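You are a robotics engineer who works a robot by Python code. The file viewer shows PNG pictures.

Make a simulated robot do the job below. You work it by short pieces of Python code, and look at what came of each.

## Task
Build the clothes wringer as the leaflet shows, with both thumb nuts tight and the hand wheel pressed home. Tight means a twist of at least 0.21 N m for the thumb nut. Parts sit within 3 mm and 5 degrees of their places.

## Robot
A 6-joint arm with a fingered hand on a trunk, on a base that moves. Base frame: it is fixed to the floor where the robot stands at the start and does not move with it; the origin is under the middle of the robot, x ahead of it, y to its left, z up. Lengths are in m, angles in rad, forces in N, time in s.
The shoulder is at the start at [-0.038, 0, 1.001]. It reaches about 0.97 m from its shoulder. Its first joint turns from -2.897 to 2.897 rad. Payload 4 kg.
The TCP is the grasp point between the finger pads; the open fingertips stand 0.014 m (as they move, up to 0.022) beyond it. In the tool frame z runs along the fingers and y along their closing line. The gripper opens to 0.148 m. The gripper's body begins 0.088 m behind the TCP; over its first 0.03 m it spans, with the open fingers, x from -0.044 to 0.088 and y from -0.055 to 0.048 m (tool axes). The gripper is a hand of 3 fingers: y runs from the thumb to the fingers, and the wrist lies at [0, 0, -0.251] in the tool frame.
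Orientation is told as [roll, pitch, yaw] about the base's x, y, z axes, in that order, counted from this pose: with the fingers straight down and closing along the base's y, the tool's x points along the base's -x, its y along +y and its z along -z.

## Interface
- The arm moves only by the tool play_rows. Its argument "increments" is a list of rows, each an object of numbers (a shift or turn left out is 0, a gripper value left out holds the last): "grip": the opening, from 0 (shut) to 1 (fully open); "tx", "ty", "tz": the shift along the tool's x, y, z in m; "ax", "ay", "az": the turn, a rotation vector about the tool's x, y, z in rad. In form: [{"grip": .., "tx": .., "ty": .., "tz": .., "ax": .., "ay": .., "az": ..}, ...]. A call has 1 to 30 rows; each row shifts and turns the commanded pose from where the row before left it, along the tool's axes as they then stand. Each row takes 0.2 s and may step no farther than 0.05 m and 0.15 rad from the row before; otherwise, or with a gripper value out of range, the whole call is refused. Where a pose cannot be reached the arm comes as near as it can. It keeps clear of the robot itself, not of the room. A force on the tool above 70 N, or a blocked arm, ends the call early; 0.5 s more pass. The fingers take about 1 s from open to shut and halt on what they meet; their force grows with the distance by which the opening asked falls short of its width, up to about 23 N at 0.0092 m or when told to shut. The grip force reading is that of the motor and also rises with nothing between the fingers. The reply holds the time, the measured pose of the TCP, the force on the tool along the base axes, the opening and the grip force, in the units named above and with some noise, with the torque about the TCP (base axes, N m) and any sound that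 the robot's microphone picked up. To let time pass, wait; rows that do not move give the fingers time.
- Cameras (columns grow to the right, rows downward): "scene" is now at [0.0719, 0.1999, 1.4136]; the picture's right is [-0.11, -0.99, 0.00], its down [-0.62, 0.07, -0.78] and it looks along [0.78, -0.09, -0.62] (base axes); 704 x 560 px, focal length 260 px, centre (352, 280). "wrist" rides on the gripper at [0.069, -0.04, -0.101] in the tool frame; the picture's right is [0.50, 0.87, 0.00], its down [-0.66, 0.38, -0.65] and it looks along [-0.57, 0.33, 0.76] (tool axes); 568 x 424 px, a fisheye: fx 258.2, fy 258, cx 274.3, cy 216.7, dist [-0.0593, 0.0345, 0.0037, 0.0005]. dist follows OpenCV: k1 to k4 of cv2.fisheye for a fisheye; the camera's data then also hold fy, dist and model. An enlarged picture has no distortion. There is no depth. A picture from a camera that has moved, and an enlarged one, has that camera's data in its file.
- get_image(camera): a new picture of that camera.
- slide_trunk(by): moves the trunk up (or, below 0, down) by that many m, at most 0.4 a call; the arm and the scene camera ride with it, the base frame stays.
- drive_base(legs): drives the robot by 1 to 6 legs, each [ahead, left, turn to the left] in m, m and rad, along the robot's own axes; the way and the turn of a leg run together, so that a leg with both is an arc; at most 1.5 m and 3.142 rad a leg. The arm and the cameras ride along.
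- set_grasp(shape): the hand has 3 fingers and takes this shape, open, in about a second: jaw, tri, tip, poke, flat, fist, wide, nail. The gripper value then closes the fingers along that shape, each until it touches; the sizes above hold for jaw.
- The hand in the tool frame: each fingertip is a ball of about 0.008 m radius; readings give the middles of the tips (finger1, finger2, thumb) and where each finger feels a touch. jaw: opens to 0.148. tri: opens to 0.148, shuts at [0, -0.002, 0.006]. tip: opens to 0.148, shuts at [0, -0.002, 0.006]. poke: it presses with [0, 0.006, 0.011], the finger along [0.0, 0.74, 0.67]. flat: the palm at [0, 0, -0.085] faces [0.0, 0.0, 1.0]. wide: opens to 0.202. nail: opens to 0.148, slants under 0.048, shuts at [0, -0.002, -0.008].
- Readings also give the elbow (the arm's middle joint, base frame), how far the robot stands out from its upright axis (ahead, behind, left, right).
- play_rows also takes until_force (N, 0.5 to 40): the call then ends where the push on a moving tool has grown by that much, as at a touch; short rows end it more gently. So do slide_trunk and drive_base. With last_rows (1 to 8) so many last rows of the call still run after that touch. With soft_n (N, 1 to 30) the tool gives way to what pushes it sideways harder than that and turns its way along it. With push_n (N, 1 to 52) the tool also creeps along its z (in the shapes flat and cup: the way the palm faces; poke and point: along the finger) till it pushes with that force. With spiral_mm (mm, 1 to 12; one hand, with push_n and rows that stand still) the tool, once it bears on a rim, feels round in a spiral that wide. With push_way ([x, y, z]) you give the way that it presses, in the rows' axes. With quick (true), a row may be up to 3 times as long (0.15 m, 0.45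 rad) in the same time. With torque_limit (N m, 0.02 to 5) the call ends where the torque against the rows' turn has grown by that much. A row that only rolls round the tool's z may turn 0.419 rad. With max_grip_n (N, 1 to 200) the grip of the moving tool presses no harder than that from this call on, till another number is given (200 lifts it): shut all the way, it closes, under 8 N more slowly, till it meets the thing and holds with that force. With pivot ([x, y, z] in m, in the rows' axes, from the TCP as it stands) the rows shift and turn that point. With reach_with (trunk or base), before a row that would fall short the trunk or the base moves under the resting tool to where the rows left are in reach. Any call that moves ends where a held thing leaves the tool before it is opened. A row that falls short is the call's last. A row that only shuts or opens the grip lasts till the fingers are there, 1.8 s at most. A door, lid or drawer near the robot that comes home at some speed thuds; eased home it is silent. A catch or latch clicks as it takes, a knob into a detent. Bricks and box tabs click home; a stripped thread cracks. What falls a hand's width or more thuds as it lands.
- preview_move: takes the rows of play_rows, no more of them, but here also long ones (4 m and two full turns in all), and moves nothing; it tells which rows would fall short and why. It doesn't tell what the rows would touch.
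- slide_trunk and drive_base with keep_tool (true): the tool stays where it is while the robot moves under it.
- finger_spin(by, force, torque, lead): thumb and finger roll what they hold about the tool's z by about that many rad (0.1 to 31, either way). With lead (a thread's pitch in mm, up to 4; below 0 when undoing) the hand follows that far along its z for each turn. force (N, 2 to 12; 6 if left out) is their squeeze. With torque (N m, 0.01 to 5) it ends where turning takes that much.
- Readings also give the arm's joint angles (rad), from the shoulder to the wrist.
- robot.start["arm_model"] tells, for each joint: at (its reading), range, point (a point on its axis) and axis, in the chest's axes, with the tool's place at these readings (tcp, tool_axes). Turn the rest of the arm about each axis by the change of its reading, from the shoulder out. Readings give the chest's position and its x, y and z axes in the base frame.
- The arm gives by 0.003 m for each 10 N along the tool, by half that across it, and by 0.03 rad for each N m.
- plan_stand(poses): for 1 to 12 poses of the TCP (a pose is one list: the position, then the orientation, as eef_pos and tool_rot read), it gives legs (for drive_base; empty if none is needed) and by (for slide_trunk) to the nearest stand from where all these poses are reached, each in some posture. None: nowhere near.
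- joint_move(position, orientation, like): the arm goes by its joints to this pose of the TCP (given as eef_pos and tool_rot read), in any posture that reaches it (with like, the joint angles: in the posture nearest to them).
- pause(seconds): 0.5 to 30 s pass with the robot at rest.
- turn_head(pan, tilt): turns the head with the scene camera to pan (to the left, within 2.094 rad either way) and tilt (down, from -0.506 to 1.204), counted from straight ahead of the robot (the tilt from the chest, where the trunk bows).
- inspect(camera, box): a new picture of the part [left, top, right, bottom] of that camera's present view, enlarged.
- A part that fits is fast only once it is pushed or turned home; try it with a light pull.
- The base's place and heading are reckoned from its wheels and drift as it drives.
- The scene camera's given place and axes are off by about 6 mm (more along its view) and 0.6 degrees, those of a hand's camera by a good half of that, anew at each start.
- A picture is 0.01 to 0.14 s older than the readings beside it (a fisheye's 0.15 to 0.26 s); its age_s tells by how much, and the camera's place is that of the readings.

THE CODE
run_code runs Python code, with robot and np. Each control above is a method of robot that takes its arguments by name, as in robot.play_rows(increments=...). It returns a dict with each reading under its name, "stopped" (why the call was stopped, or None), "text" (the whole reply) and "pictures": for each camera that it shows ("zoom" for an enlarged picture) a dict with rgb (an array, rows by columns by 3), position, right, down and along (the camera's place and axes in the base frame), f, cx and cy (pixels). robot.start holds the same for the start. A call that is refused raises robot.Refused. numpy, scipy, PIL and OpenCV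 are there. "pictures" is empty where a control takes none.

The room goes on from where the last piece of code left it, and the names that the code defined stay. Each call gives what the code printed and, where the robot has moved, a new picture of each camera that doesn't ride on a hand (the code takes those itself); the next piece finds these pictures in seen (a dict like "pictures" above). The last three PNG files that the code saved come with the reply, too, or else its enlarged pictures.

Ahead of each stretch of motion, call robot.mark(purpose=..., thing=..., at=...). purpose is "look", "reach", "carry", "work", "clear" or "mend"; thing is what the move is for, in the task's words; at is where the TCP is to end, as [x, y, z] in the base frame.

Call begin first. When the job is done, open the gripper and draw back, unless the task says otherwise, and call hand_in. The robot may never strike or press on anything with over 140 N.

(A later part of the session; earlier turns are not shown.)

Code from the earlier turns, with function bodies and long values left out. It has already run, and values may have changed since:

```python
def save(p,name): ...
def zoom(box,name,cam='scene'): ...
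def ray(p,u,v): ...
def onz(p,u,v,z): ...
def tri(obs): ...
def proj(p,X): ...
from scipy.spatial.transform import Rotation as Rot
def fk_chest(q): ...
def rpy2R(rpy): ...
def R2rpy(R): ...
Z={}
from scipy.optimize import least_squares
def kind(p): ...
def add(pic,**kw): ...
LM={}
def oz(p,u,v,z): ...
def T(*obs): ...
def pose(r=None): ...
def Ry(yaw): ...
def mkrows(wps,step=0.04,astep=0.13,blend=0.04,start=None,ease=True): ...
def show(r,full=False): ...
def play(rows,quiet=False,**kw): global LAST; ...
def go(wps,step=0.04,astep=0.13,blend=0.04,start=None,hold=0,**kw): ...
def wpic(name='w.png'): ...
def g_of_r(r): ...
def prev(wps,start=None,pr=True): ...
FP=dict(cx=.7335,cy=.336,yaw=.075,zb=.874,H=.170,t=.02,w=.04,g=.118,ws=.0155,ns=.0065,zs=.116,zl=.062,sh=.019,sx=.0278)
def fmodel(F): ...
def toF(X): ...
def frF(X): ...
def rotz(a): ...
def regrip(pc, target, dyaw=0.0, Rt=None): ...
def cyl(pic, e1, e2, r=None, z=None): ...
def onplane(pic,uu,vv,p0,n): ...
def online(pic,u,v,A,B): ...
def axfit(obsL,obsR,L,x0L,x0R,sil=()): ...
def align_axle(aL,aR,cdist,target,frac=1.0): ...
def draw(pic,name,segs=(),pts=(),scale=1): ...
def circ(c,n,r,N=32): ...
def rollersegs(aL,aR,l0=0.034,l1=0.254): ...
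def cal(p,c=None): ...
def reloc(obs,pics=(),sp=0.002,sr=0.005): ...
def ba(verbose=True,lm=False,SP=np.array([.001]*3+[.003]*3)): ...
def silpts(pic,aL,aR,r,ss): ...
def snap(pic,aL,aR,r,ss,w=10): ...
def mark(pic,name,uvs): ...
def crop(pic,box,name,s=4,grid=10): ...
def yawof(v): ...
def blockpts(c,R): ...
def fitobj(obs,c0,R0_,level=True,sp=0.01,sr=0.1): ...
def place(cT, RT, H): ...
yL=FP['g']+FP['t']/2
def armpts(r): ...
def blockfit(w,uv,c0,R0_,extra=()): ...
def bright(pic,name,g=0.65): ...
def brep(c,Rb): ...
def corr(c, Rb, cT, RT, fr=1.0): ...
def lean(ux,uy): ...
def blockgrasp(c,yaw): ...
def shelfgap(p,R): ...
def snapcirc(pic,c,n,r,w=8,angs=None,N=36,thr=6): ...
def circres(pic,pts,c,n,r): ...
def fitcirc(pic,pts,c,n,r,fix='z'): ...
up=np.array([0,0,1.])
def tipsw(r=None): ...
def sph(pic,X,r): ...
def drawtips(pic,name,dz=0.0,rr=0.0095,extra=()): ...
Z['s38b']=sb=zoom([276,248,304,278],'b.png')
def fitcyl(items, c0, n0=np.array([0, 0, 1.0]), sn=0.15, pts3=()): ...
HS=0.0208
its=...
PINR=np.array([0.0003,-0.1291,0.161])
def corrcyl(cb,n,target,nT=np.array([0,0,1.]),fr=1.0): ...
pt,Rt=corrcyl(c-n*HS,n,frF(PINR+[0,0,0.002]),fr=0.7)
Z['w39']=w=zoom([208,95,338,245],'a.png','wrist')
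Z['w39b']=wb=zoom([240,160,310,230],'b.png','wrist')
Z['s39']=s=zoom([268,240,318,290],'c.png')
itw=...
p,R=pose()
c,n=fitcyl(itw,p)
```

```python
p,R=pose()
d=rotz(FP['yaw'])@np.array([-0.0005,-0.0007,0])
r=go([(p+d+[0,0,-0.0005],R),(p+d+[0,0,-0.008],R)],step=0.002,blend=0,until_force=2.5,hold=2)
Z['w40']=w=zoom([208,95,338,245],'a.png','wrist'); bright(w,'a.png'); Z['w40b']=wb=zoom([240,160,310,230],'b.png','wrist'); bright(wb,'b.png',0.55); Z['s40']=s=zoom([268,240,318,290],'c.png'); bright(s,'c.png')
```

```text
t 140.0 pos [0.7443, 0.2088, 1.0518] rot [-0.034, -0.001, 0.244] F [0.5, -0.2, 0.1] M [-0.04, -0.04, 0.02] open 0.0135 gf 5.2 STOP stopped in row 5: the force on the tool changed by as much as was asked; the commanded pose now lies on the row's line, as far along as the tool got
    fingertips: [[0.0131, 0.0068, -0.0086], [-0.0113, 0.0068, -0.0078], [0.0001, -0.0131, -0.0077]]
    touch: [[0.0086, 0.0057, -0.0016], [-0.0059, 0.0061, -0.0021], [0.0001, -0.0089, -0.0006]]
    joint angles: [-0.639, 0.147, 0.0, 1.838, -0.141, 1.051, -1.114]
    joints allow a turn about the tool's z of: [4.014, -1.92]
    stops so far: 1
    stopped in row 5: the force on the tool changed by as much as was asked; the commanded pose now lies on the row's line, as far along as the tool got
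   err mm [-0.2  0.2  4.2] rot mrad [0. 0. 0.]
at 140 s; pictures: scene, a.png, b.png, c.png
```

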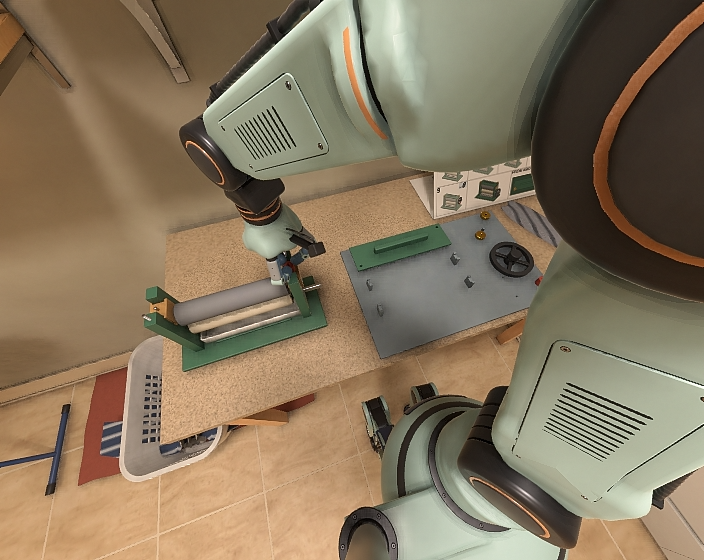

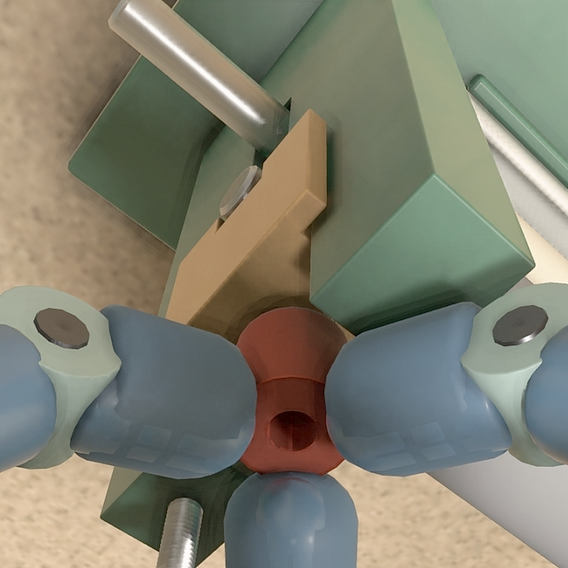

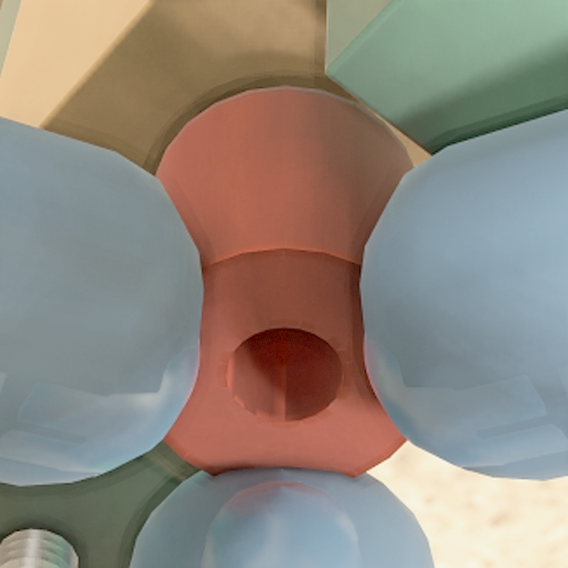

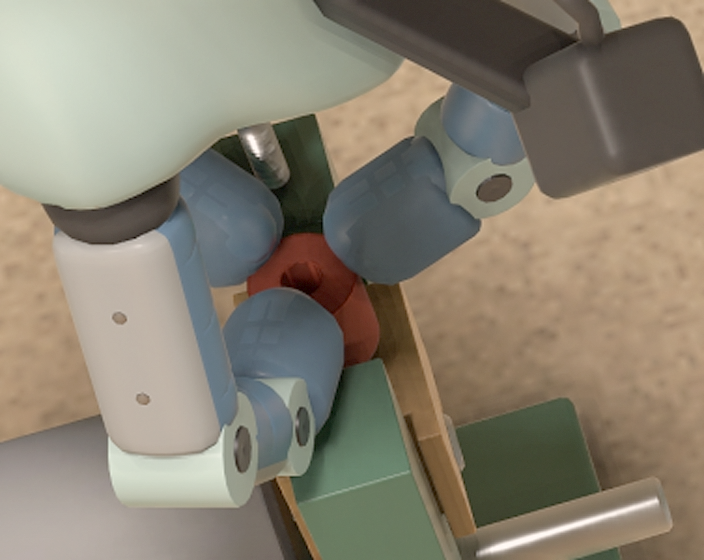

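```python
D=reloc([('R_of',w,434,172),('R_if',w,535,266),('R_ob',w,309,301),('RB_ob',w,100,517),('RsbFo',w,291,97)],[wb])
itw=[(wb,[(158,174),(181,129),(224,99),(285,87),(335,94),(375,114),(402,142),(414,167)],HS,.00945),(wb,[(208,263),(243,252),(283,249),(323,254),(359,264),(168,441),(188,459),(212,472),(356,476),(382,460),(405,441)],0,.00945),(wb,[(226,372),(244,338),(284,327),(324,341),(343,377),(324,409),(284,420),(244,406)],0,.0036)]
p,R=pose(); c,n=fitcyl(itw,p); print(toF(c).round(4),toF(c-n*HS).round(4),n.round(3),PINR)
print([toF(t).round(4) for t in tipsw()])
```

```text
reloc [ 0.4 -1.3  1.   0.6  4.1 -1.8] [-0.3  0.9 -0.2 -1.2  0.6 -0.1 -0.4  0.4  0.5 -0.1]
cyl sd [0.2 0.2 0.4 5.5 6.2] rms 0.55
[-0.0009 -0.1291  0.1797] [-0.0003 -0.129   0.1589] [-0.032 -0.006  0.999] [ 0.0003 -0.1291  0.161 ]
[array([-0.0158, -0.1246,  0.1905]), array([ 0.0082, -0.1204,  0.1897]), array([ 0.0004, -0.142 ,  0.1903])]
at 140 s; pictures: none, as the robot has not moved
```

```python
p,R=pose()
r=go([(p+[0.0003,0,-0.0032],R)],step=0.0016,blend=0,until_force=4,hold=2)
Z['w41']=w=zoom([208,95,338,245],'a.png','wrist'); bright(w,'a.png'); Z['w41b']=wb=zoom([240,160,310,230],'b.png','wrist'); bright(wb,'b.png',0.55)
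```

```text
t 141.3 pos [0.7445, 0.208, 1.0482] rot [-0.034, -0.001, 0.244] F [-0.2, -1.1, 0.1] M [0.02, 0.01, 0.0] open 0.0135 gf 4.6  
    mean force: [0.23, 0.14, 0.11]
    fingertips: [[0.0131, 0.0068, -0.0086], [-0.0113, 0.0068, -0.0078], [0.0001, -0.0131, -0.0077]]
    touch: [[0.0077, 0.006, -0.0017], [-0.0063, 0.0057, -0.002], [0.0012, -0.0094, -0.0013]]
    joint angles: [-0.639, 0.15, 0.0, 1.843, -0.141, 1.042, -1.112]
    joints allow a turn about the tool's z of: [4.014, -1.92]
    stops so far: 1
   err mm [-0.1 -0.8 -0.4] rot mrad [0. 0. 0.]
at 141 s; pictures: scene, a.png, b.png
```

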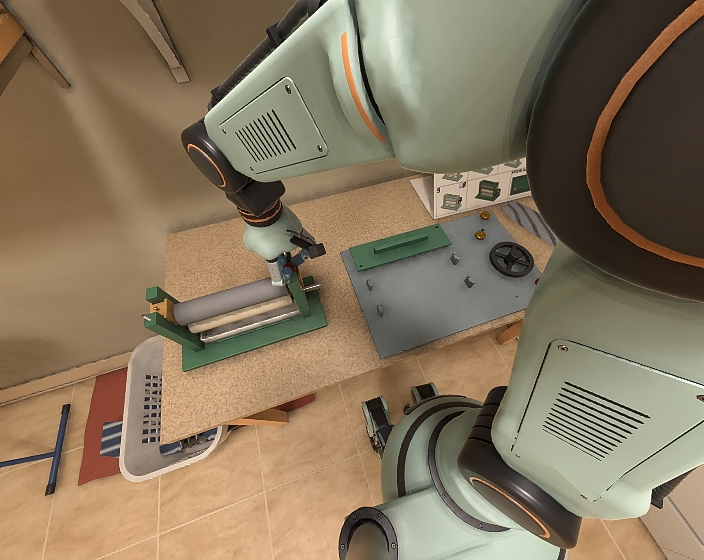

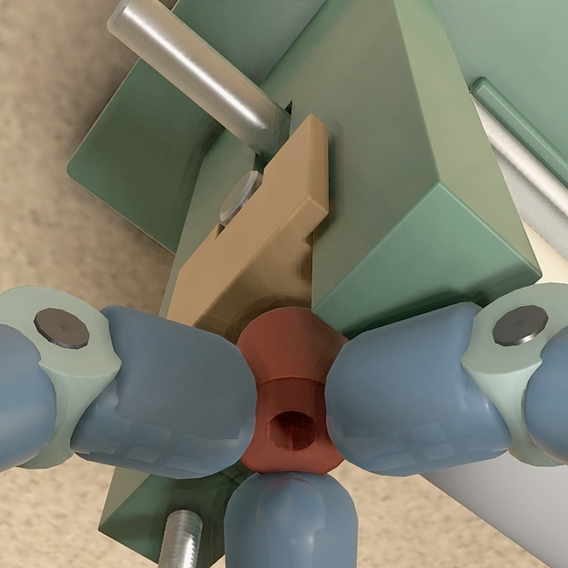

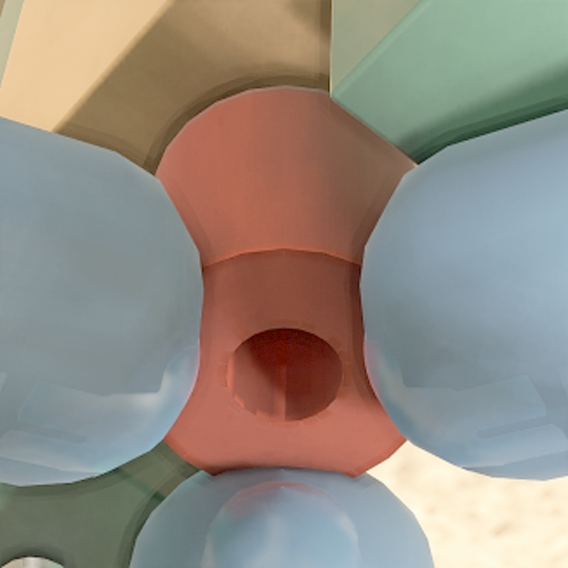

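```python
p,R=pose()
robot.mark(purpose='clear',thing='red spring',at=(p+[0,0,0.04]).tolist())
r=play([{'tz':-0.001,'grip':0.19},{'tz':-0.002},{}],max_grip_n=200)
Z['w42']=w=zoom([208,105,338,255],'a.png','wrist'); bright(w,'a.png')
RL2=lean(0,-0.115)@Ry(-0.17)      # against the frame's axes, at the left slot
Rg=rotz(-0.85)@RL2
c2=LM['red2']+[0.0005,0.002,0.001]
pg=c2-Rg@np.array([0,-0.0005,-0.002])
robot.mark(purpose='reach',thing='second red spring',at=pg.tolist())
p,R=pose()
wp=[(p+[0,0,0.04],R),([0.73,-0.02,1.075],Ry(-0.3)),([0.665,-0.33,0.97],Rg),(pg+[0,0,0.035],Rg)]
prev(wp)
r=go(wp,blend=0.05,step=0.042,hold=3)
Z['w43']=w=zoom([225,115,325,215],'b.png','wrist'); bright(w,'b.png'); Z['s43']=zoom([255,235,335,315],'c.png')
```

```text
t 142.9 pos [0.7437, 0.2095, 1.0533] rot [-0.034, -0.001, 0.244] F [-0.5, -1.1, 0.3] M [0.0, 0.04, 0.01] open 0.0271 gf 0.0  
    fingertips: [[0.0184, 0.0105, -0.0078], [-0.019, 0.0114, -0.0078], [0.0001, -0.0219, -0.0084]]
    joint angles: [-0.639, 0.147, 0.0, 1.838, -0.141, 1.051, -1.112]
    joints allow a turn about the tool's z of: [4.014, -1.92]
    stops so far: 1
every row is in reach
t 147.2 pos [0.6449, -0.4026, 0.9202] rot [0.107, 0.017, -1.021] F [0.0, 0.8, -0.6] M [-0.02, 0.01, -0.01] open 0.0271 gf 0.1  
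    mean force: [-0.11, -0.1, -0.17]
    fingertips: [[0.0184, 0.0105, -0.0078], [-0.019, 0.0114, -0.0078], [0.0001, -0.0219, -0.0084]]
    joint angles: [1.004, 0.412, 0.0, 1.939, 0.353, 0.756, -1.817]
    joints allow a turn about the tool's z of: [4.712, -1.222]
    stops so far: 1
   err mm [-1.6  0.6  0.9] rot mrad [-5.1  3.8 -2. ]
at 147 s; pictures: scene, a.png, b.png, c.png
```

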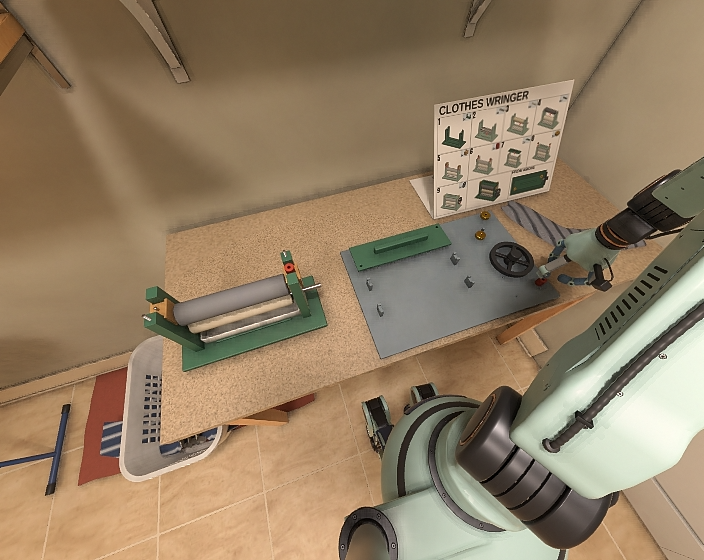

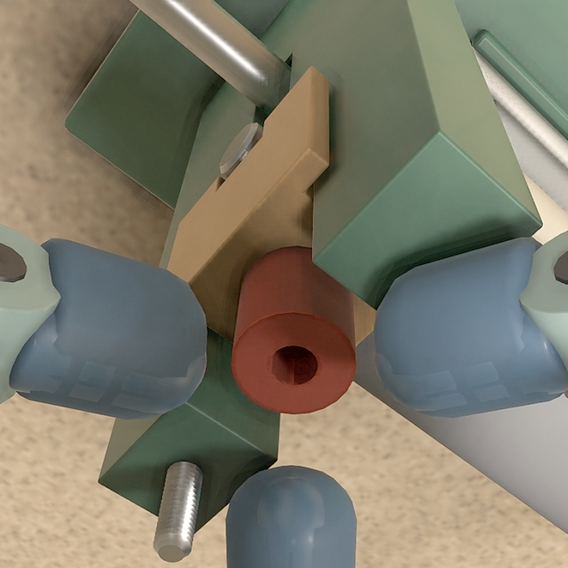

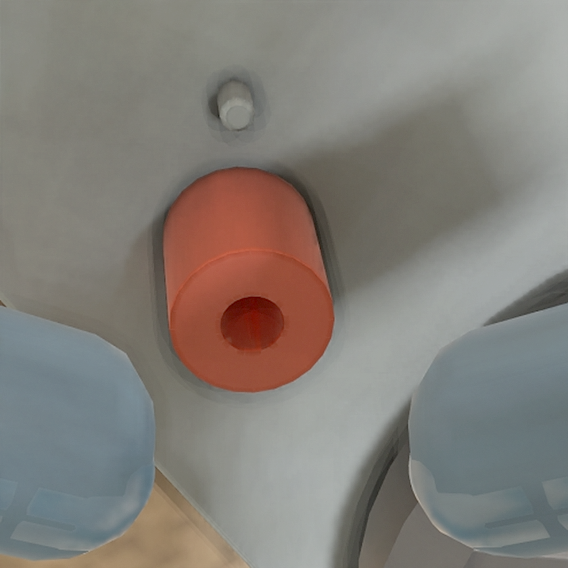

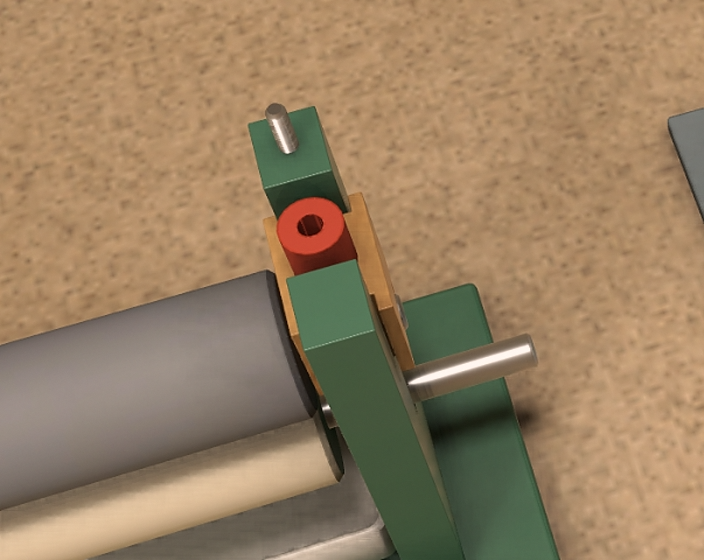

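```python
w=Z['w43']; c0=oz(w,252,323,0.886); pts=snapcirc(w,c0,up,0.00945,w=8); cs,_=fitcirc(w,pts,c0,up,0.00945,'r'); print(cs,fitcirc(w,pts,c0,up,0.00945))
cs=oz(w,*proj(cal(w),cs)[0],0.5*(cs[2]+0.8862))
pg=cs-Rg@np.array([0,-0.0005,-0.0022]); print(pg)
r=go([(pg+[0,0,0.012],Rg),(pg,Rg)],step=0.012,blend=0,hold=2)
Z['w44']=w=zoom([215,150,335,270],'b.png','wrist'); bright(w,'b.png')
p,R=pose(); c0=p+R@np.array([0,-0.0005,-0.002]); pts=snapcirc(w,c0,up,0.00945,w=25); cs,_=fitcirc(w,pts,c0,up,0.00945,'r'); pts=snapcirc(w,cs,up,0.00945,w=6); cs,_=fitcirc(w,pts,cs,up,0.00945,'r'); print(cs,R.T@(cs-p)); mark(w,'a.png',pts)
```

```text
[ 0.64576185 -0.40279698  0.8862644 ] (array([ 0.64591989, -0.40286035,  0.886     ]), np.float64(0.009467663112471401))
[ 0.64639354 -0.40237924  0.8841029 ]
t 148.9 pos [0.6462, -0.403, 0.8849] rot [0.111, 0.025, -1.021] F [0.2, 0.5, -0.7] M [0.01, 0.01, -0.03] open 0.0271 gf 0.0  
    mean force: [0.2, 0.11, -0.11]
    fingertips: [[0.0184, 0.0105, -0.0078], [-0.019, 0.0114, -0.0078], [0.0001, -0.0219, -0.0084]]
    joint angles: [0.993, 0.487, 0.0, 1.944, 0.393, 0.684, -1.855]
    joints allow a turn about the tool's z of: [4.887, -1.047]
    stops so far: 1
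   err mm [-0.2 -0.6  0.8] rot mrad [ 3.9  4.6 -2.1]
[ 0.64524534 -0.40237326  0.88629903] [ 0.00106785 -0.00033144 -0.00141821]
at 149 s; pictures: scene, b.png, a.png
```

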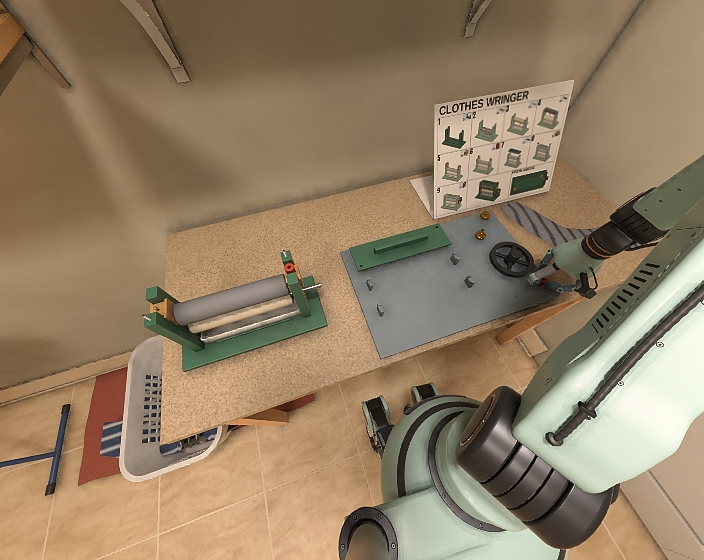

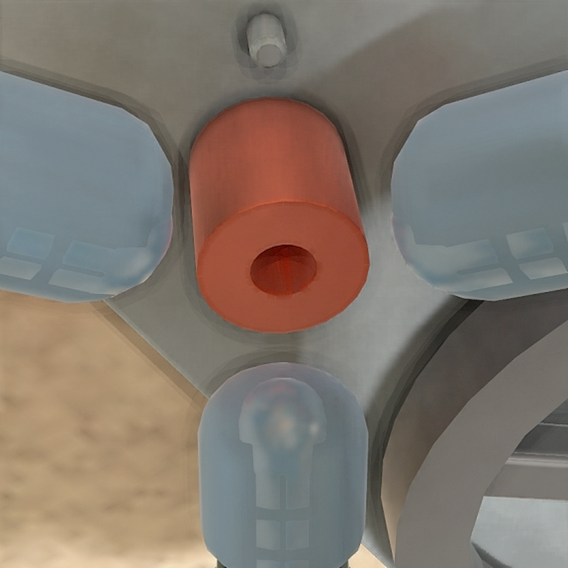

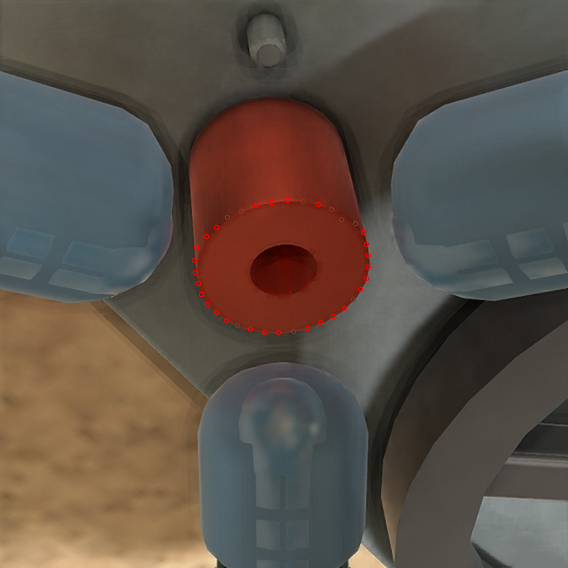

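```python
p,R=pose()
r=go([(p+[-0.0005,0.0003,-0.0012],R)])
r=play([{'grip':0.0}],max_grip_n=5); r=play([{}])
robot.mark(purpose='carry',thing='second red spring',at=frF([0,yL,0.178]).tolist())
p,R=pose()
r=go([(p+[0,0,0.024],R)],step=0.008,hold=2)
Z['w45']=wb=zoom([240,160,310,230],'b.png','wrist'); bright(wb,'b.png',0.55)
```

```text
t 149.3 pos [0.6467, -0.4042, 0.8825] rot [0.113, 0.026, -1.021] F [0.7, 0.1, -0.1] M [0.02, 0.02, 0.02] open 0.0271 gf 0.1  
    fingertips: [[0.0184, 0.0105, -0.0078], [-0.019, 0.0114, -0.0078], [0.0001, -0.0219, -0.0084]]
    joint angles: [0.995, 0.49, 0.0, 1.946, 0.396, 0.681, -1.861]
    joints allow a turn about the tool's z of: [4.887, -1.047]
    stops so far: 1
   err mm [ 1.  -1.5 -1.2] rot mrad [ 1.9 -1.2 -0.1]
t 150.6 pos [0.6467, -0.4041, 0.8826] rot [0.113, 0.026, -1.021] F [0.4, 0.2, 0.3] M [-0.01, 0.02, -0.01] open 0.0159 gf 5.1  
    mean force: [0.21, 0.06, 0.23]
    fingertips: [[0.0134, 0.0068, -0.0089], [-0.013, 0.0077, -0.0094], [0.0006, -0.0153, -0.0093]]
    touch: [[0.0083, 0.0058, -0.006], [-0.0068, 0.0038, -0.0073], [0.0012, -0.0085, -0.0071]]
    joint angles: [0.995, 0.49, 0.0, 1.946, 0.396, 0.681, -1.861]
    joints allow a turn about the tool's z of: [4.887, -1.047]
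    stops so far: 1
t 151.0 pos [0.6467, -0.4041, 0.8826] rot [0.113, 0.026, -1.021] F [0.5, 0.3, -0.3] M [0.01, 0.0, -0.01] open 0.016 gf 4.7  
    mean force: [0.17, -0.16, -0.38]
    fingertips: [[0.0134, 0.0068, -0.0089], [-0.013, 0.0077, -0.0094], [0.0006, -0.0153, -0.0093]]
    touch: [[0.0082, 0.0044, -0.0056], [-0.008, 0.0043, -0.0069], [0.002, -0.0083, -0.0072]]
    joint angles: [0.995, 0.49, 0.0, 1.946, 0.396, 0.681, -1.861]
    joints allow a turn about the tool's z of: [4.887, -1.047]
    stops so far: 1
t 152.5 pos [0.6455, -0.4033, 0.907] rot [0.113, 0.026, -1.021] F [0.5, 0.1, 0.3] M [-0.01, -0.02, 0.02] open 0.016 gf 4.9  
    mean force: [0.02, -0.01, -0.13]
    fingertips: [[0.0134, 0.0068, -0.0089], [-0.013, 0.0077, -0.0094], [0.0006, -0.0153, -0.0093]]
    touch: [[0.0086, 0.0053, -0.0064], [-0.0063, 0.0044, -0.0069], [0.0009, -0.0087, -0.0067]]
    joint angles: [1.002, 0.442, 0.0, 1.941, 0.374, 0.731, -1.836]
    joints allow a turn about the tool's z of: [4.712, -1.047]
    stops so far: 1
   err mm [-1.2  0.8  0.4] rot mrad [0. 0. 0.]
at 153 s; pictures: scene, b.png
```

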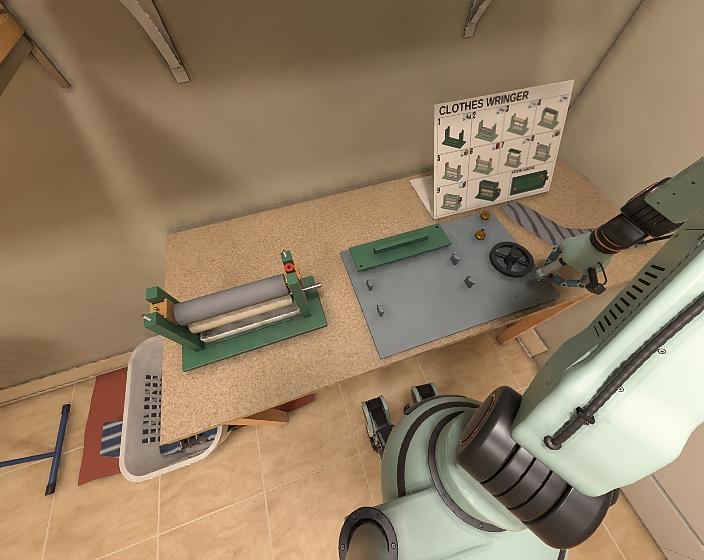

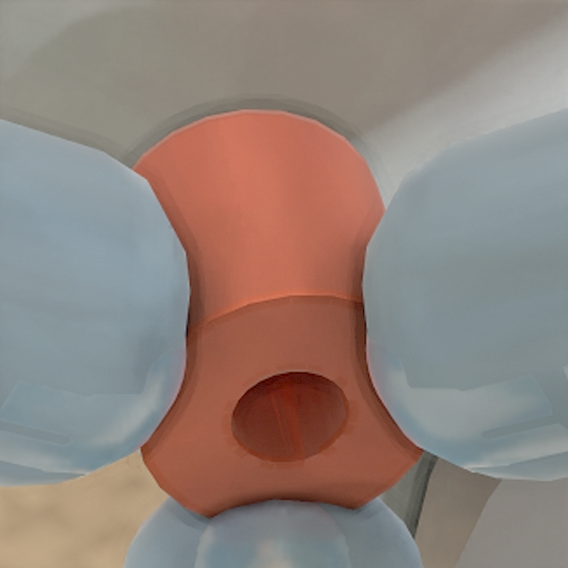

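```python
itw=[(wb,[(135,167),(170,135),(215,115),(260,110),(305,118),(345,140),(370,170),(383,208)],HS,.00945),(wb,[(190,331),(225,309),(270,297),(320,295),(360,301),(143,455),(165,490),(205,516),(352,511),(392,487),(420,460)],0,.00945),(wb,[(232,425),(246,390),(290,372),(330,381),(349,410),(332,444),(290,460),(250,451)],0,.0036)]
p,R=pose(); c,n=fitcyl(itw,p); print(R.T@(c-p),n.round(3)); HSP=(R.T@(c-p),R.T@n)
Rt=rotz(FP['yaw'])@RL2; nn=Rt@HSP[1]; Rt=Rot.from_rotvec(np.cross(nn,up)*0.6).as_matrix()@Rt
PINL=np.array([0.0005,0.1289,0.161])
pt=frF(PINL+[0,0,0.017])-Rt@(HSP[0]-HSP[1]*HS); print(pt,R2rpy(Rt),shelfgap(pt,Rt),shelfgap(pt-[0,0,0.02],Rt))
wp=[([0.665,-0.33,0.97],R),([0.72,-0.02,1.09],),([0.73,0.22,1.11],Rt),(pt+[0.002,-0.06,0.03],Rt),(pt+[0,-0.008,0.015],Rt),(pt,Rt)]
prev(wp)
```

```text
cyl sd [0.3 0.1 0.3 5.2 5.8] rms 0.42
[ 0.00072282  0.00143627 -0.00305464] [-0.017  0.043  0.999]
[0.72829892 0.46551773 1.065207  ] [ 0.11741995  0.05064    -0.0981137 ] [0.114, 0.092, 0.076, 0.07] [0.132, 0.108, 0.088, 0.072]
every row is in reach
at 153 s; pictures: scene
```

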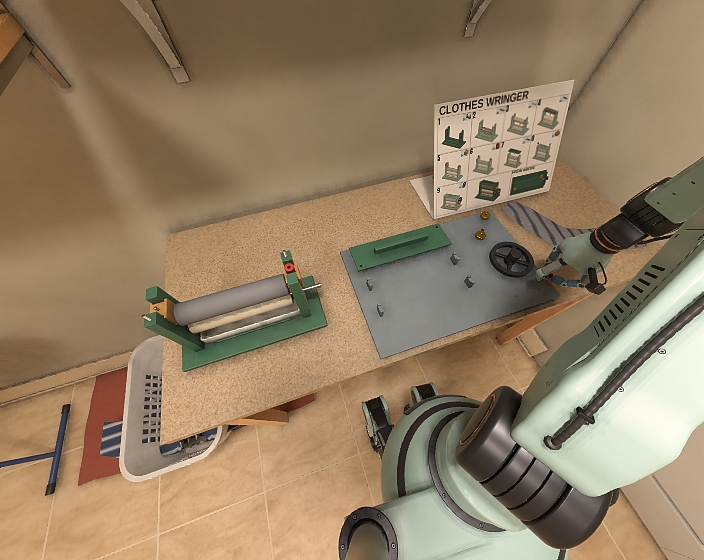

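```python
rows,end=mkrows(wp[:-2],0.038,0.13,0.07)
rows2,_=mkrows(wp[-2:],0.016,0.13,0.008,start=end[:2],ease=False)
r=play(rows+rows2+[{},{},{}])
Z['w46']=w=zoom([208,85,338,235],'a.png','wrist'); bright(w,'a.png'); Z['w46b']=wb=zoom([240,160,310,230],'b.png','wrist'); bright(wb,'b.png',0.55); Z['s46']=s=zoom([125,280,185,340],'c.png'); bright(s,'c.png')
```

```text
t 159.6 pos [0.7295, 0.4663, 1.0608] rot [0.113, 0.049, -0.103] F [0.1, -0.1, 0.0] M [0.01, -0.02, 0.02] open 0.0153 gf 4.2  
    mean force: [0.06, 0.12, -0.26]
    fingertips: [[0.0134, 0.0068, -0.0089], [-0.0129, 0.0062, -0.0088], [0.0006, -0.0153, -0.0093]]
    touch: [[0.008, 0.0051, -0.0031], [-0.0073, 0.004, -0.0045], [0.0013, -0.0096, -0.0045]]
    joint angles: [-0.956, 0.564, 0.0, 1.201, -0.03, 1.213, -0.515]
    joints allow a turn about the tool's z of: [3.491, -2.443]
    stops so far: 1
at 160 s; pictures: scene, a.png, b.png, c.png
```

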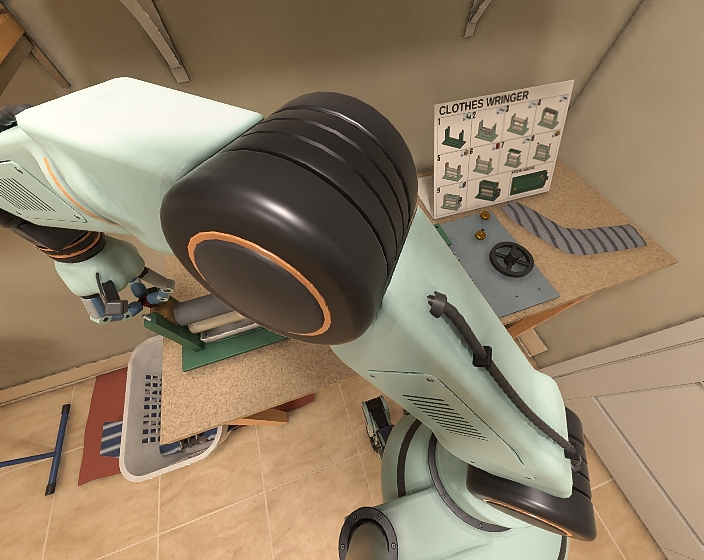

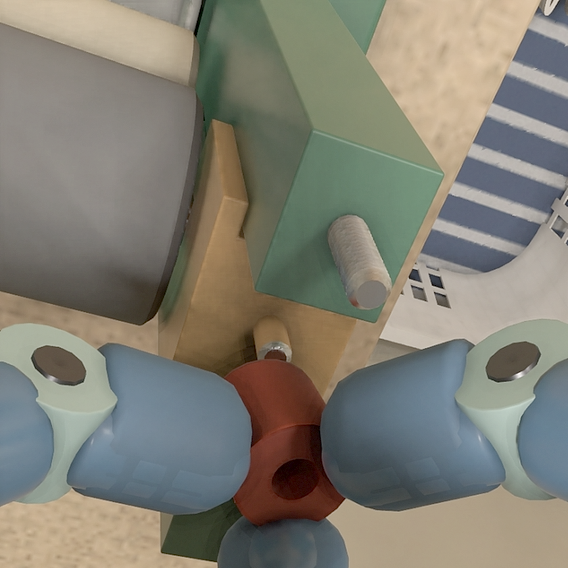

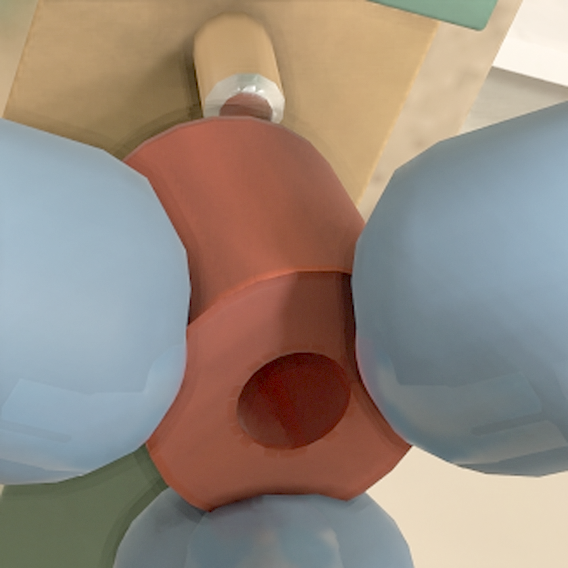

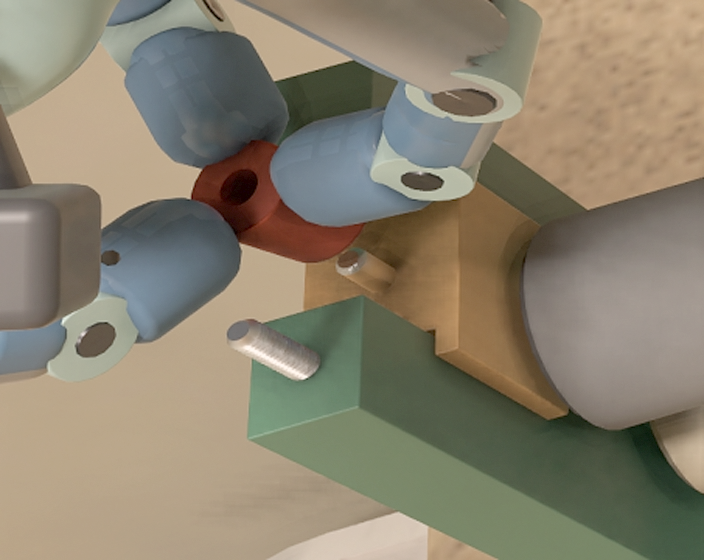

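```python
D=reloc([('L_if',w,315,129),('L_of',w,444,173),('L_ib',w,256,290),('L_ob',w,376,323),('studL',w,371,293),('LB_ib',w,161,553)],[wb])
reloc([('L_of',s,248,438),('L_if',s,359,406),('L_ib',s,363,296),('studL',s,240,330)],sp=0.001,sr=0.003)
print([toF(oz(wb,243,108,FP['zb']+z)).round(4) for z in (0.161,0.162)],toF(oz(s,348,260,FP['zb']+0.161)))
itw=[(wb,[(125,161),(160,134),(200,119),(245,117),(285,130),(315,155)],HS,.00945),(wb,[(189,324),(220,298),(265,277),(310,270),(350,273),(147,445),(170,487),(208,511),(347,500),(385,477),(411,446)],0,.00945),(wb,[(237,408),(252,372),(297,352),(335,361),(350,392),(333,428),(285,448),(250,437)],0,.0036)]
its=[(s,[(192,195),(205,169),(250,141),(275,146),(270,215),(245,231)],0,.00945),(s,[(305,262),(335,256),(360,232)],HS,.00945)]
p,R=pose()
for it,p3 in ((itw,()),(itw+its,[(s,238,187,0)])):
    c,n=fitcyl(it,p,pts3=p3,sn=0.5); print(toF(c).round(4),toF(c-n*HS).round(4),(rotz(-FP['yaw'])@n).round(3),R.T@(c-p))
```

```text
reloc [-1.1 -0.7  1.1 -1.2  2.1 -2.3] [-0.8 -0.1  1.1  0.6 -0.1  0.6 -0.6  0.1  0.  -0.9  0.5 -0.2]
reloc [ 0.1  0.2 -0.   0.5  0.1 -0.6] [-0.1  0.5 -0.6  0.4 -0.2 -2.   0.8  1.1]
[array([0.0003, 0.1287, 0.161 ]), array([-0.0002,  0.1284,  0.162 ])] [0.00053844 0.12931701 0.161     ]
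cyl sd [0.3 0.2 0.4 6.2 8.5] rms 0.53
[0.0028 0.1295 0.1912] [0.0057 0.1273 0.1708] [-0.138  0.109  0.984] [-8.84019985e-04  1.11318890e-03 -8.66141707e-07]
cyl sd [0.2 0.2 0.3 6.  8.4] rms 0.76
[0.0026 0.1295 0.1914] [0.0055 0.1272 0.1709] [-0.139  0.108  0.984] [-0.00075146  0.00106464 -0.00016583]
at 160 s; pictures: none, as the robot has not moved
```

```python
PINL=np.array([0.0004,0.1289,0.161])
pt,Rt=corrcyl(c-n*HS,n,frF(PINL+[0,0,0.0025]),fr=0.6); print(shelfgap(pt,Rt),R2rpy(Rt))
p,R=pose()
r=go([([pt[0],pt[1],p[2]-0.003],Rt),(pt,Rt)],step=0.005,astep=0.05,blend=0,hold=3)
Z['w47']=w=zoom([208,95,338,245],'a.png','wrist'); bright(w,'a.png'); Z['w47b']=wb=zoom([240,160,310,230],'b.png','wrist'); bright(wb,'b.png',0.55); Z['s47']=s=zoom([125,280,185,340],'c.png'); bright(s,'c.png')
```

```text
[0.129, 0.108, 0.092, 0.084] [ 0.16295956  0.1424686  -0.09821825]
t 161.3 pos [0.7251, 0.4673, 1.0533] rot [0.161, 0.136, -0.097] F [-0.5, -0.2, -0.2] M [0.02, 0.0, -0.02] open 0.0153 gf 3.4  
    mean force: [-0.48, 0.06, -0.52]
    fingertips: [[0.0134, 0.0068, -0.0089], [-0.0129, 0.0062, -0.0088], [0.0006, -0.0153, -0.0093]]
    touch: [[0.0081, 0.0055, -0.0022], [-0.0074, 0.0047, -0.0052], [0.0008, -0.0093, -0.0051]]
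    joint angles: [-0.918, 0.565, 0.0, 1.22, 0.084, 1.197, -0.585]
    joints allow a turn about the tool's z of: [3.491, -2.269]
    stops so far: 1
   err mm [-0.9  0.9 -0.4] rot mrad [-2.6 -6.2  1.5]
at 161 s; pictures: scene, a.png, b.png, c.png
```

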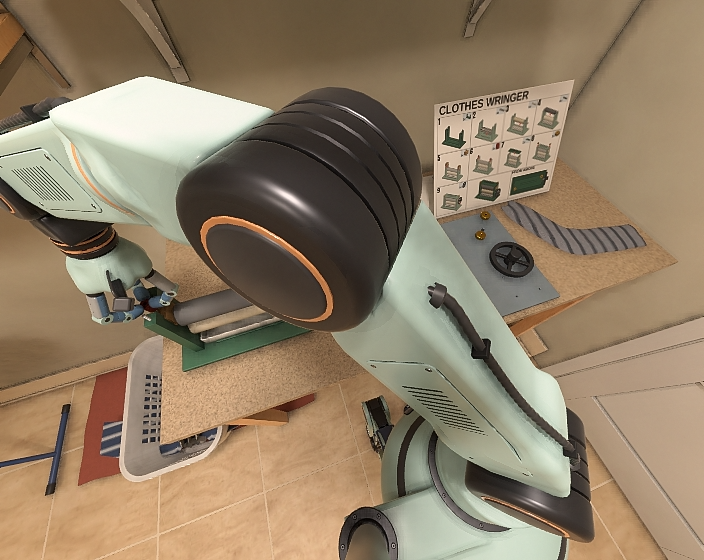

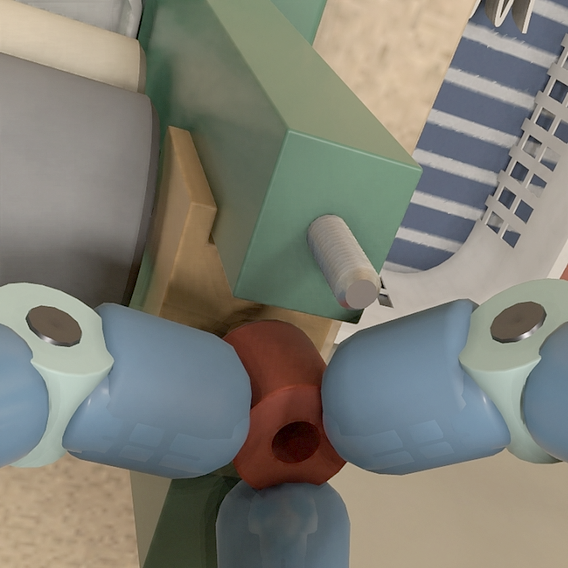

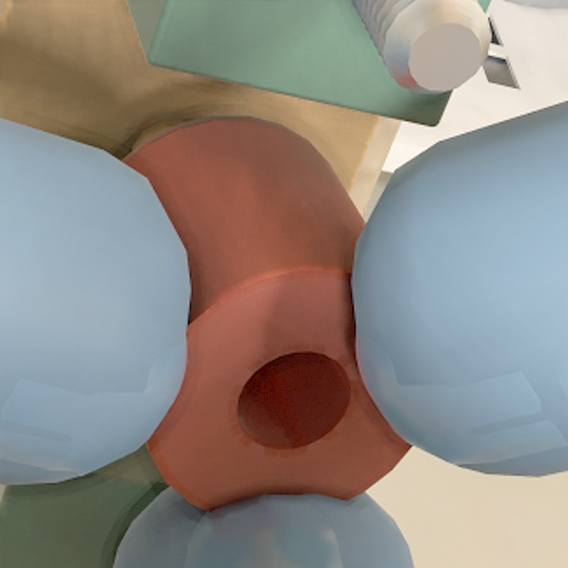

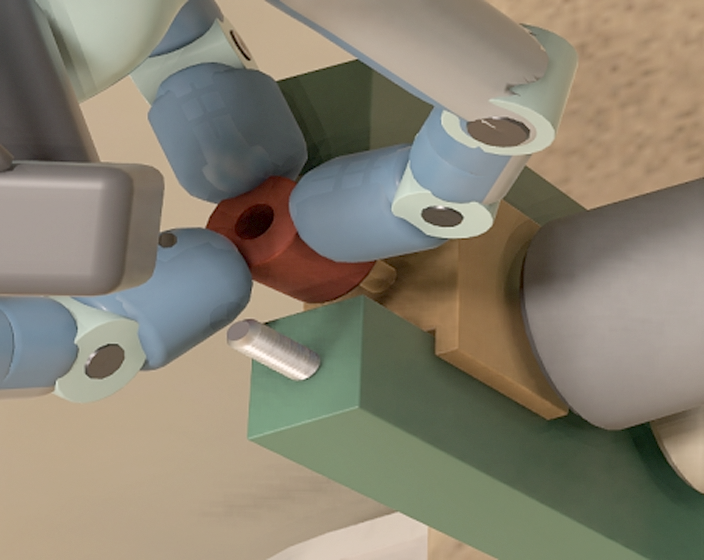

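```python
D=reloc([('L_if',w,289,129),('L_of',w,422,169),('L_ib',w,233,297),('L_ob',w,357,323),('studL',w,361,293),('L_ib',wb,148,64),('L_ob',wb,438,125),('studL',wb,445,58)])
reloc([('L_of',s,248,438),('L_if',s,359,406),('L_ib',s,363,296),('studL',s,240,330)],sp=0.001,sr=0.003)
itw=[(wb,[(125,161),(160,134),(200,119),(245,117),(285,130),(315,155)],HS,.00945),(wb,[(189,324),(220,298),(265,277),(310,270),(350,273),(147,445),(170,487),(208,511),(347,500),(385,477),(411,446)],0,.00945),(wb,[(237,408),(252,372),(297,352),(335,361),(350,392),(333,428),(285,448),(250,437)],0,.0036)]
its=[(s,[(207,226),(220,202),(270,176),(286,250),(260,265)],0,.00945),(s,[(318,303),(345,294),(365,276),(375,262)],HS,.00945)]
p,R=pose()
for it,p3 in ((itw,()),(itw+its,[(s,254,221,0)])):
    c,n=fitcyl(it,p,pts3=p3,sn=0.5); print(toF(c).round(4),toF(c-n*HS).round(4),(rotz(-FP['yaw'])@n).round(3),R.T@(c-p))
```

```text
reloc [ -1.3  -2.6   2.1 -11.8   3.    1.9] [-0.1 -0.2  1.4 -0.6  0.4  0.1  0.4  0.7 -0.3  0.7  1.2  0.5 -1.2  1.1
 -0.7 -1.6]
reloc [ 0.1  0.2 -0.   0.5  0.1 -0.6] [-0.1  0.5 -0.6  0.4 -0.2 -2.   0.8  1.1]
cyl sd [0.2 0.2 0.4 6.1 8.4] rms 0.52
[-0.001   0.131   0.1842] [0.0004 0.1301 0.1635] [-0.07   0.04   0.997] [-0.00128591  0.00142908 -0.00052548]
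cyl sd [0.2 0.2 0.4 6.  8.3] rms 0.88
[-0.0012  0.1309  0.1845] [0.0003 0.1301 0.1638] [-0.073  0.037  0.997] [-0.0010647   0.00132696 -0.00082896]
at 161 s; pictures: none, as the robot has not moved
```

```python
p,R=pose()
d=rotz(FP['yaw'])@np.array([0.0,-0.0011,0])
r=go([(p+d+[0,0,-0.001],R),(p+d+[0.0002,0,-0.0045],R)],step=0.0016,blend=0,hold=3)
Z['w48']=w=zoom([208,95,338,245],'a.png','wrist'); bright(w,'a.png'); Z['w48b']=wb=zoom([240,160,310,230],'b.png','wrist'); bright(wb,'b.png',0.55); Z['s48']=s=zoom([125,280,185,340],'c.png'); bright(s,'c.png')
```

```text
t 163.4 pos [0.7252, 0.4647, 1.0499] rot [0.161, 0.136, -0.097] F [-0.7, -0.4, 2.0] M [-0.04, 0.0, -0.02] open 0.0152 gf 4.6  
    mean force: [-0.43, 0.29, 1.47]
    fingertips: [[0.0139, 0.0066, -0.0083], [-0.0123, 0.0057, -0.0096], [0.0006, -0.0153, -0.0093]]
    touch: [[0.0089, 0.0057, -0.0032], [-0.0076, 0.0039, -0.0054], [0.0009, -0.0086, -0.0043]]
    joint angles: [-0.915, 0.564, 0.0, 1.234, 0.086, 1.185, -0.59]
    joints allow a turn about the tool's z of: [3.491, -2.269]
    stops so far: 1
   err mm [-0.2 -1.5  1.1] rot mrad [0. 0. 0.]
at 163 s; pictures: scene, a.png, b.png, c.png
```

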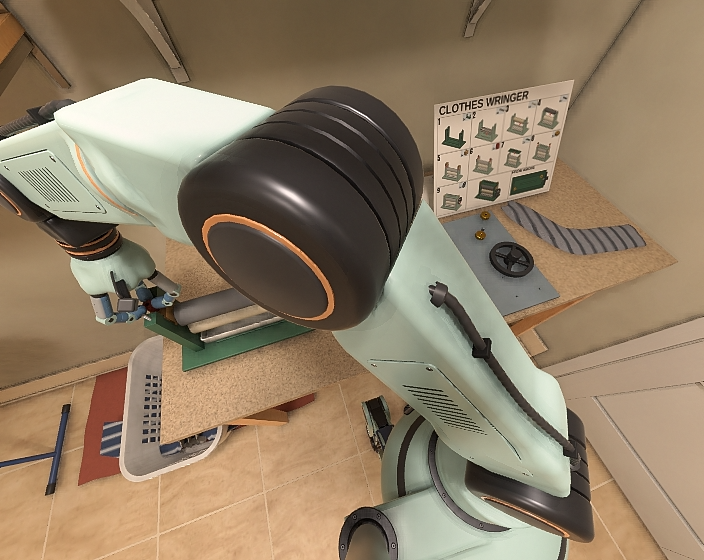

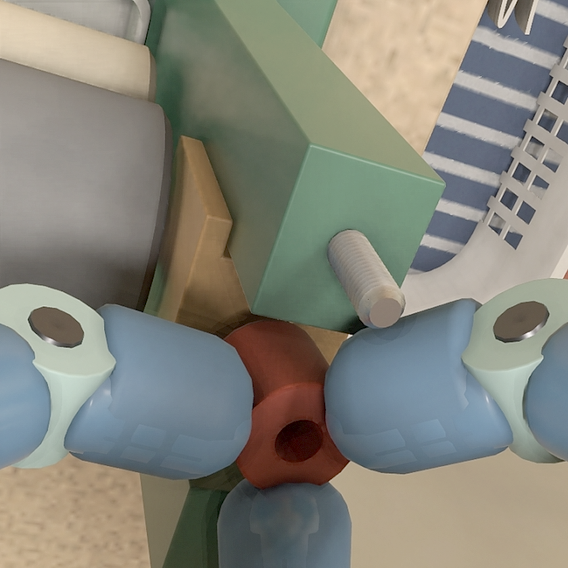

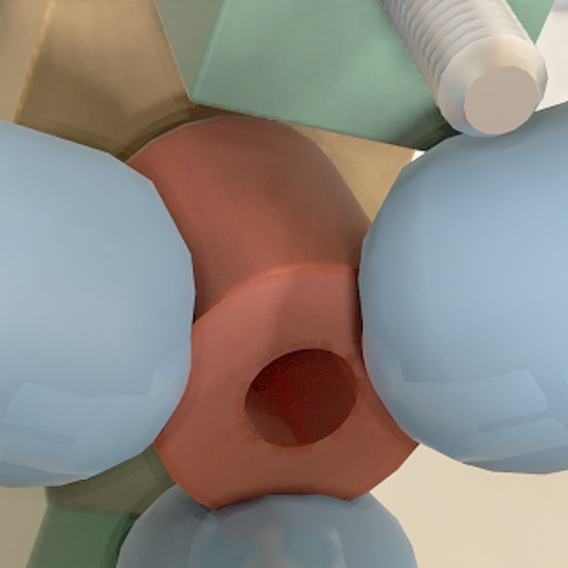

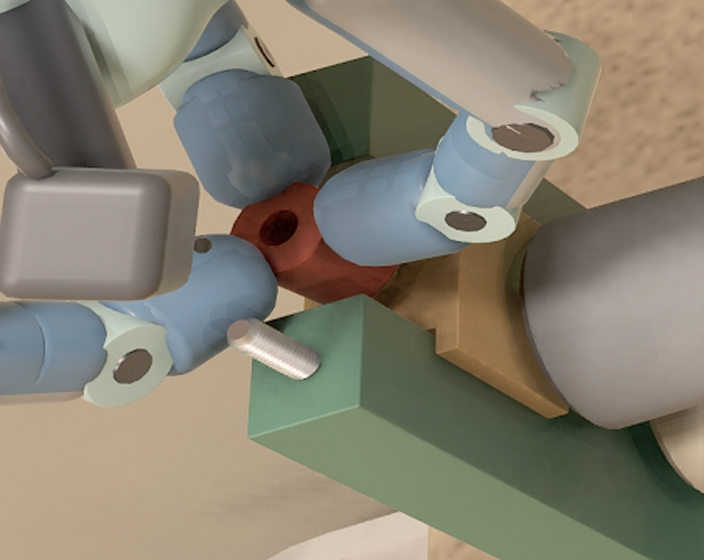

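```python
D=reloc([('L_if',w,310,144),('L_of',w,445,184),('L_ib',w,251,315),('studL',w,385,310),('L_ib',wb,190,101),('studL',wb,500,100)])
reloc([('L_of',s,248,438),('L_if',s,359,406),('L_ib',s,363,296),('studL',s,240,330)],sp=0.001,sr=0.003)
itw=[(wb,[(127,161),(162,134),(202,119),(247,117),(287,130),(317,153)],HS,.00945),(wb,[(194,322),(225,296),(270,273),(315,265),(356,268),(155,446),(177,486),(213,509),(350,499),(392,473),(418,443)],0,.00945),(wb,[(245,406),(260,369),(304,349),(342,358),(357,389),(340,425),(292,446),(257,435)],0,.0036)]
its=[(s,[(231,234),(245,208),(295,182),(311,257),(285,272)],0,.00945),(s,[(375,295),(391,283),(399,267)],HS,.00945)]
p,R=pose()
for it,p3 in ((itw,()),(itw+its,[(s,279,228,0)])):
    c,n=fitcyl(it,p,pts3=p3,sn=0.5); print(toF(c).round(4),toF(c-n*HS).round(4),(rotz(-FP['yaw'])@n).round(3),R.T@(c-p))
```

```text
reloc [-1.6 -0.6  2.4 -4.1  6.1 -0.7] [ 0.5 -0.3  0.8 -0.3  0.2 -1.5 -0.7  1.9  0.5  1.5 -0.8 -1.3]
reloc [ 0.1  0.1 -0.   0.7  0.2 -0.4] [-0.   0.4 -0.6  0.3 -0.2 -1.9  0.9  1.1]
cyl sd [0.2 0.2 0.4 5.6 7.4] rms 0.48
[-0.0015  0.1293  0.1805] [1.000e-04 1.283e-01 1.598e-01] [-0.08   0.049  0.996] [-7.66625251e-04  2.22193540e-03  2.52557816e-05]
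cyl sd [0.2 0.2 0.3 5.4 7.3] rms 0.63
[-0.0016  0.1293  0.1806] [1.000e-04 1.283e-01 1.599e-01] [-0.082  0.047  0.996] [-0.00067317  0.00216809 -0.00011555]
at 163 s; pictures: none, as the robot has not moved
```

```python
p,R=pose()
d=rotz(FP['yaw'])@np.array([0.0002,0.0006,0])
r=go([(p+d+[0,0,0.0],R),(p+d+[0.0,0,-0.003],R)],step=0.0012,blend=0,hold=3,until_force=4)
Z['w49']=w=zoom([208,95,338,245],'a.png','wrist'); bright(w,'a.png'); Z['w49b']=wb=zoom([240,160,310,230],'b.png','wrist'); bright(wb,'b.png',0.55); Z['s49']=s=zoom([125,280,185,340],'c.png'); bright(s,'c.png')
```

```text
t 165.1 pos [0.7263, 0.467, 1.0484] rot [0.161, 0.134, -0.097] F [0.5, 0.1, 1.0] M [0.0, -0.06, 0.0] open 0.0151 gf 4.8  
    mean force: [-0.19, 0.5, 1.01]
    fingertips: [[0.0137, 0.0067, -0.008], [-0.0123, 0.0057, -0.0096], [0.0006, -0.0153, -0.0093]]
    touch: [[0.0097, 0.0049, -0.0019], [-0.0098, 0.0054, -0.0032], [0.001, -0.0094, -0.0031]]
    joint angles: [-0.915, 0.569, 0.0, 1.236, 0.084, 1.178, -0.59]
    joints allow a turn about the tool's z of: [3.491, -2.269]
    stops so far: 1
   err mm [0.9 1.7 1.5] rot mrad [-0.2 -2.  -0. ]
at 165 s; pictures: scene, a.png, b.png, c.png
```

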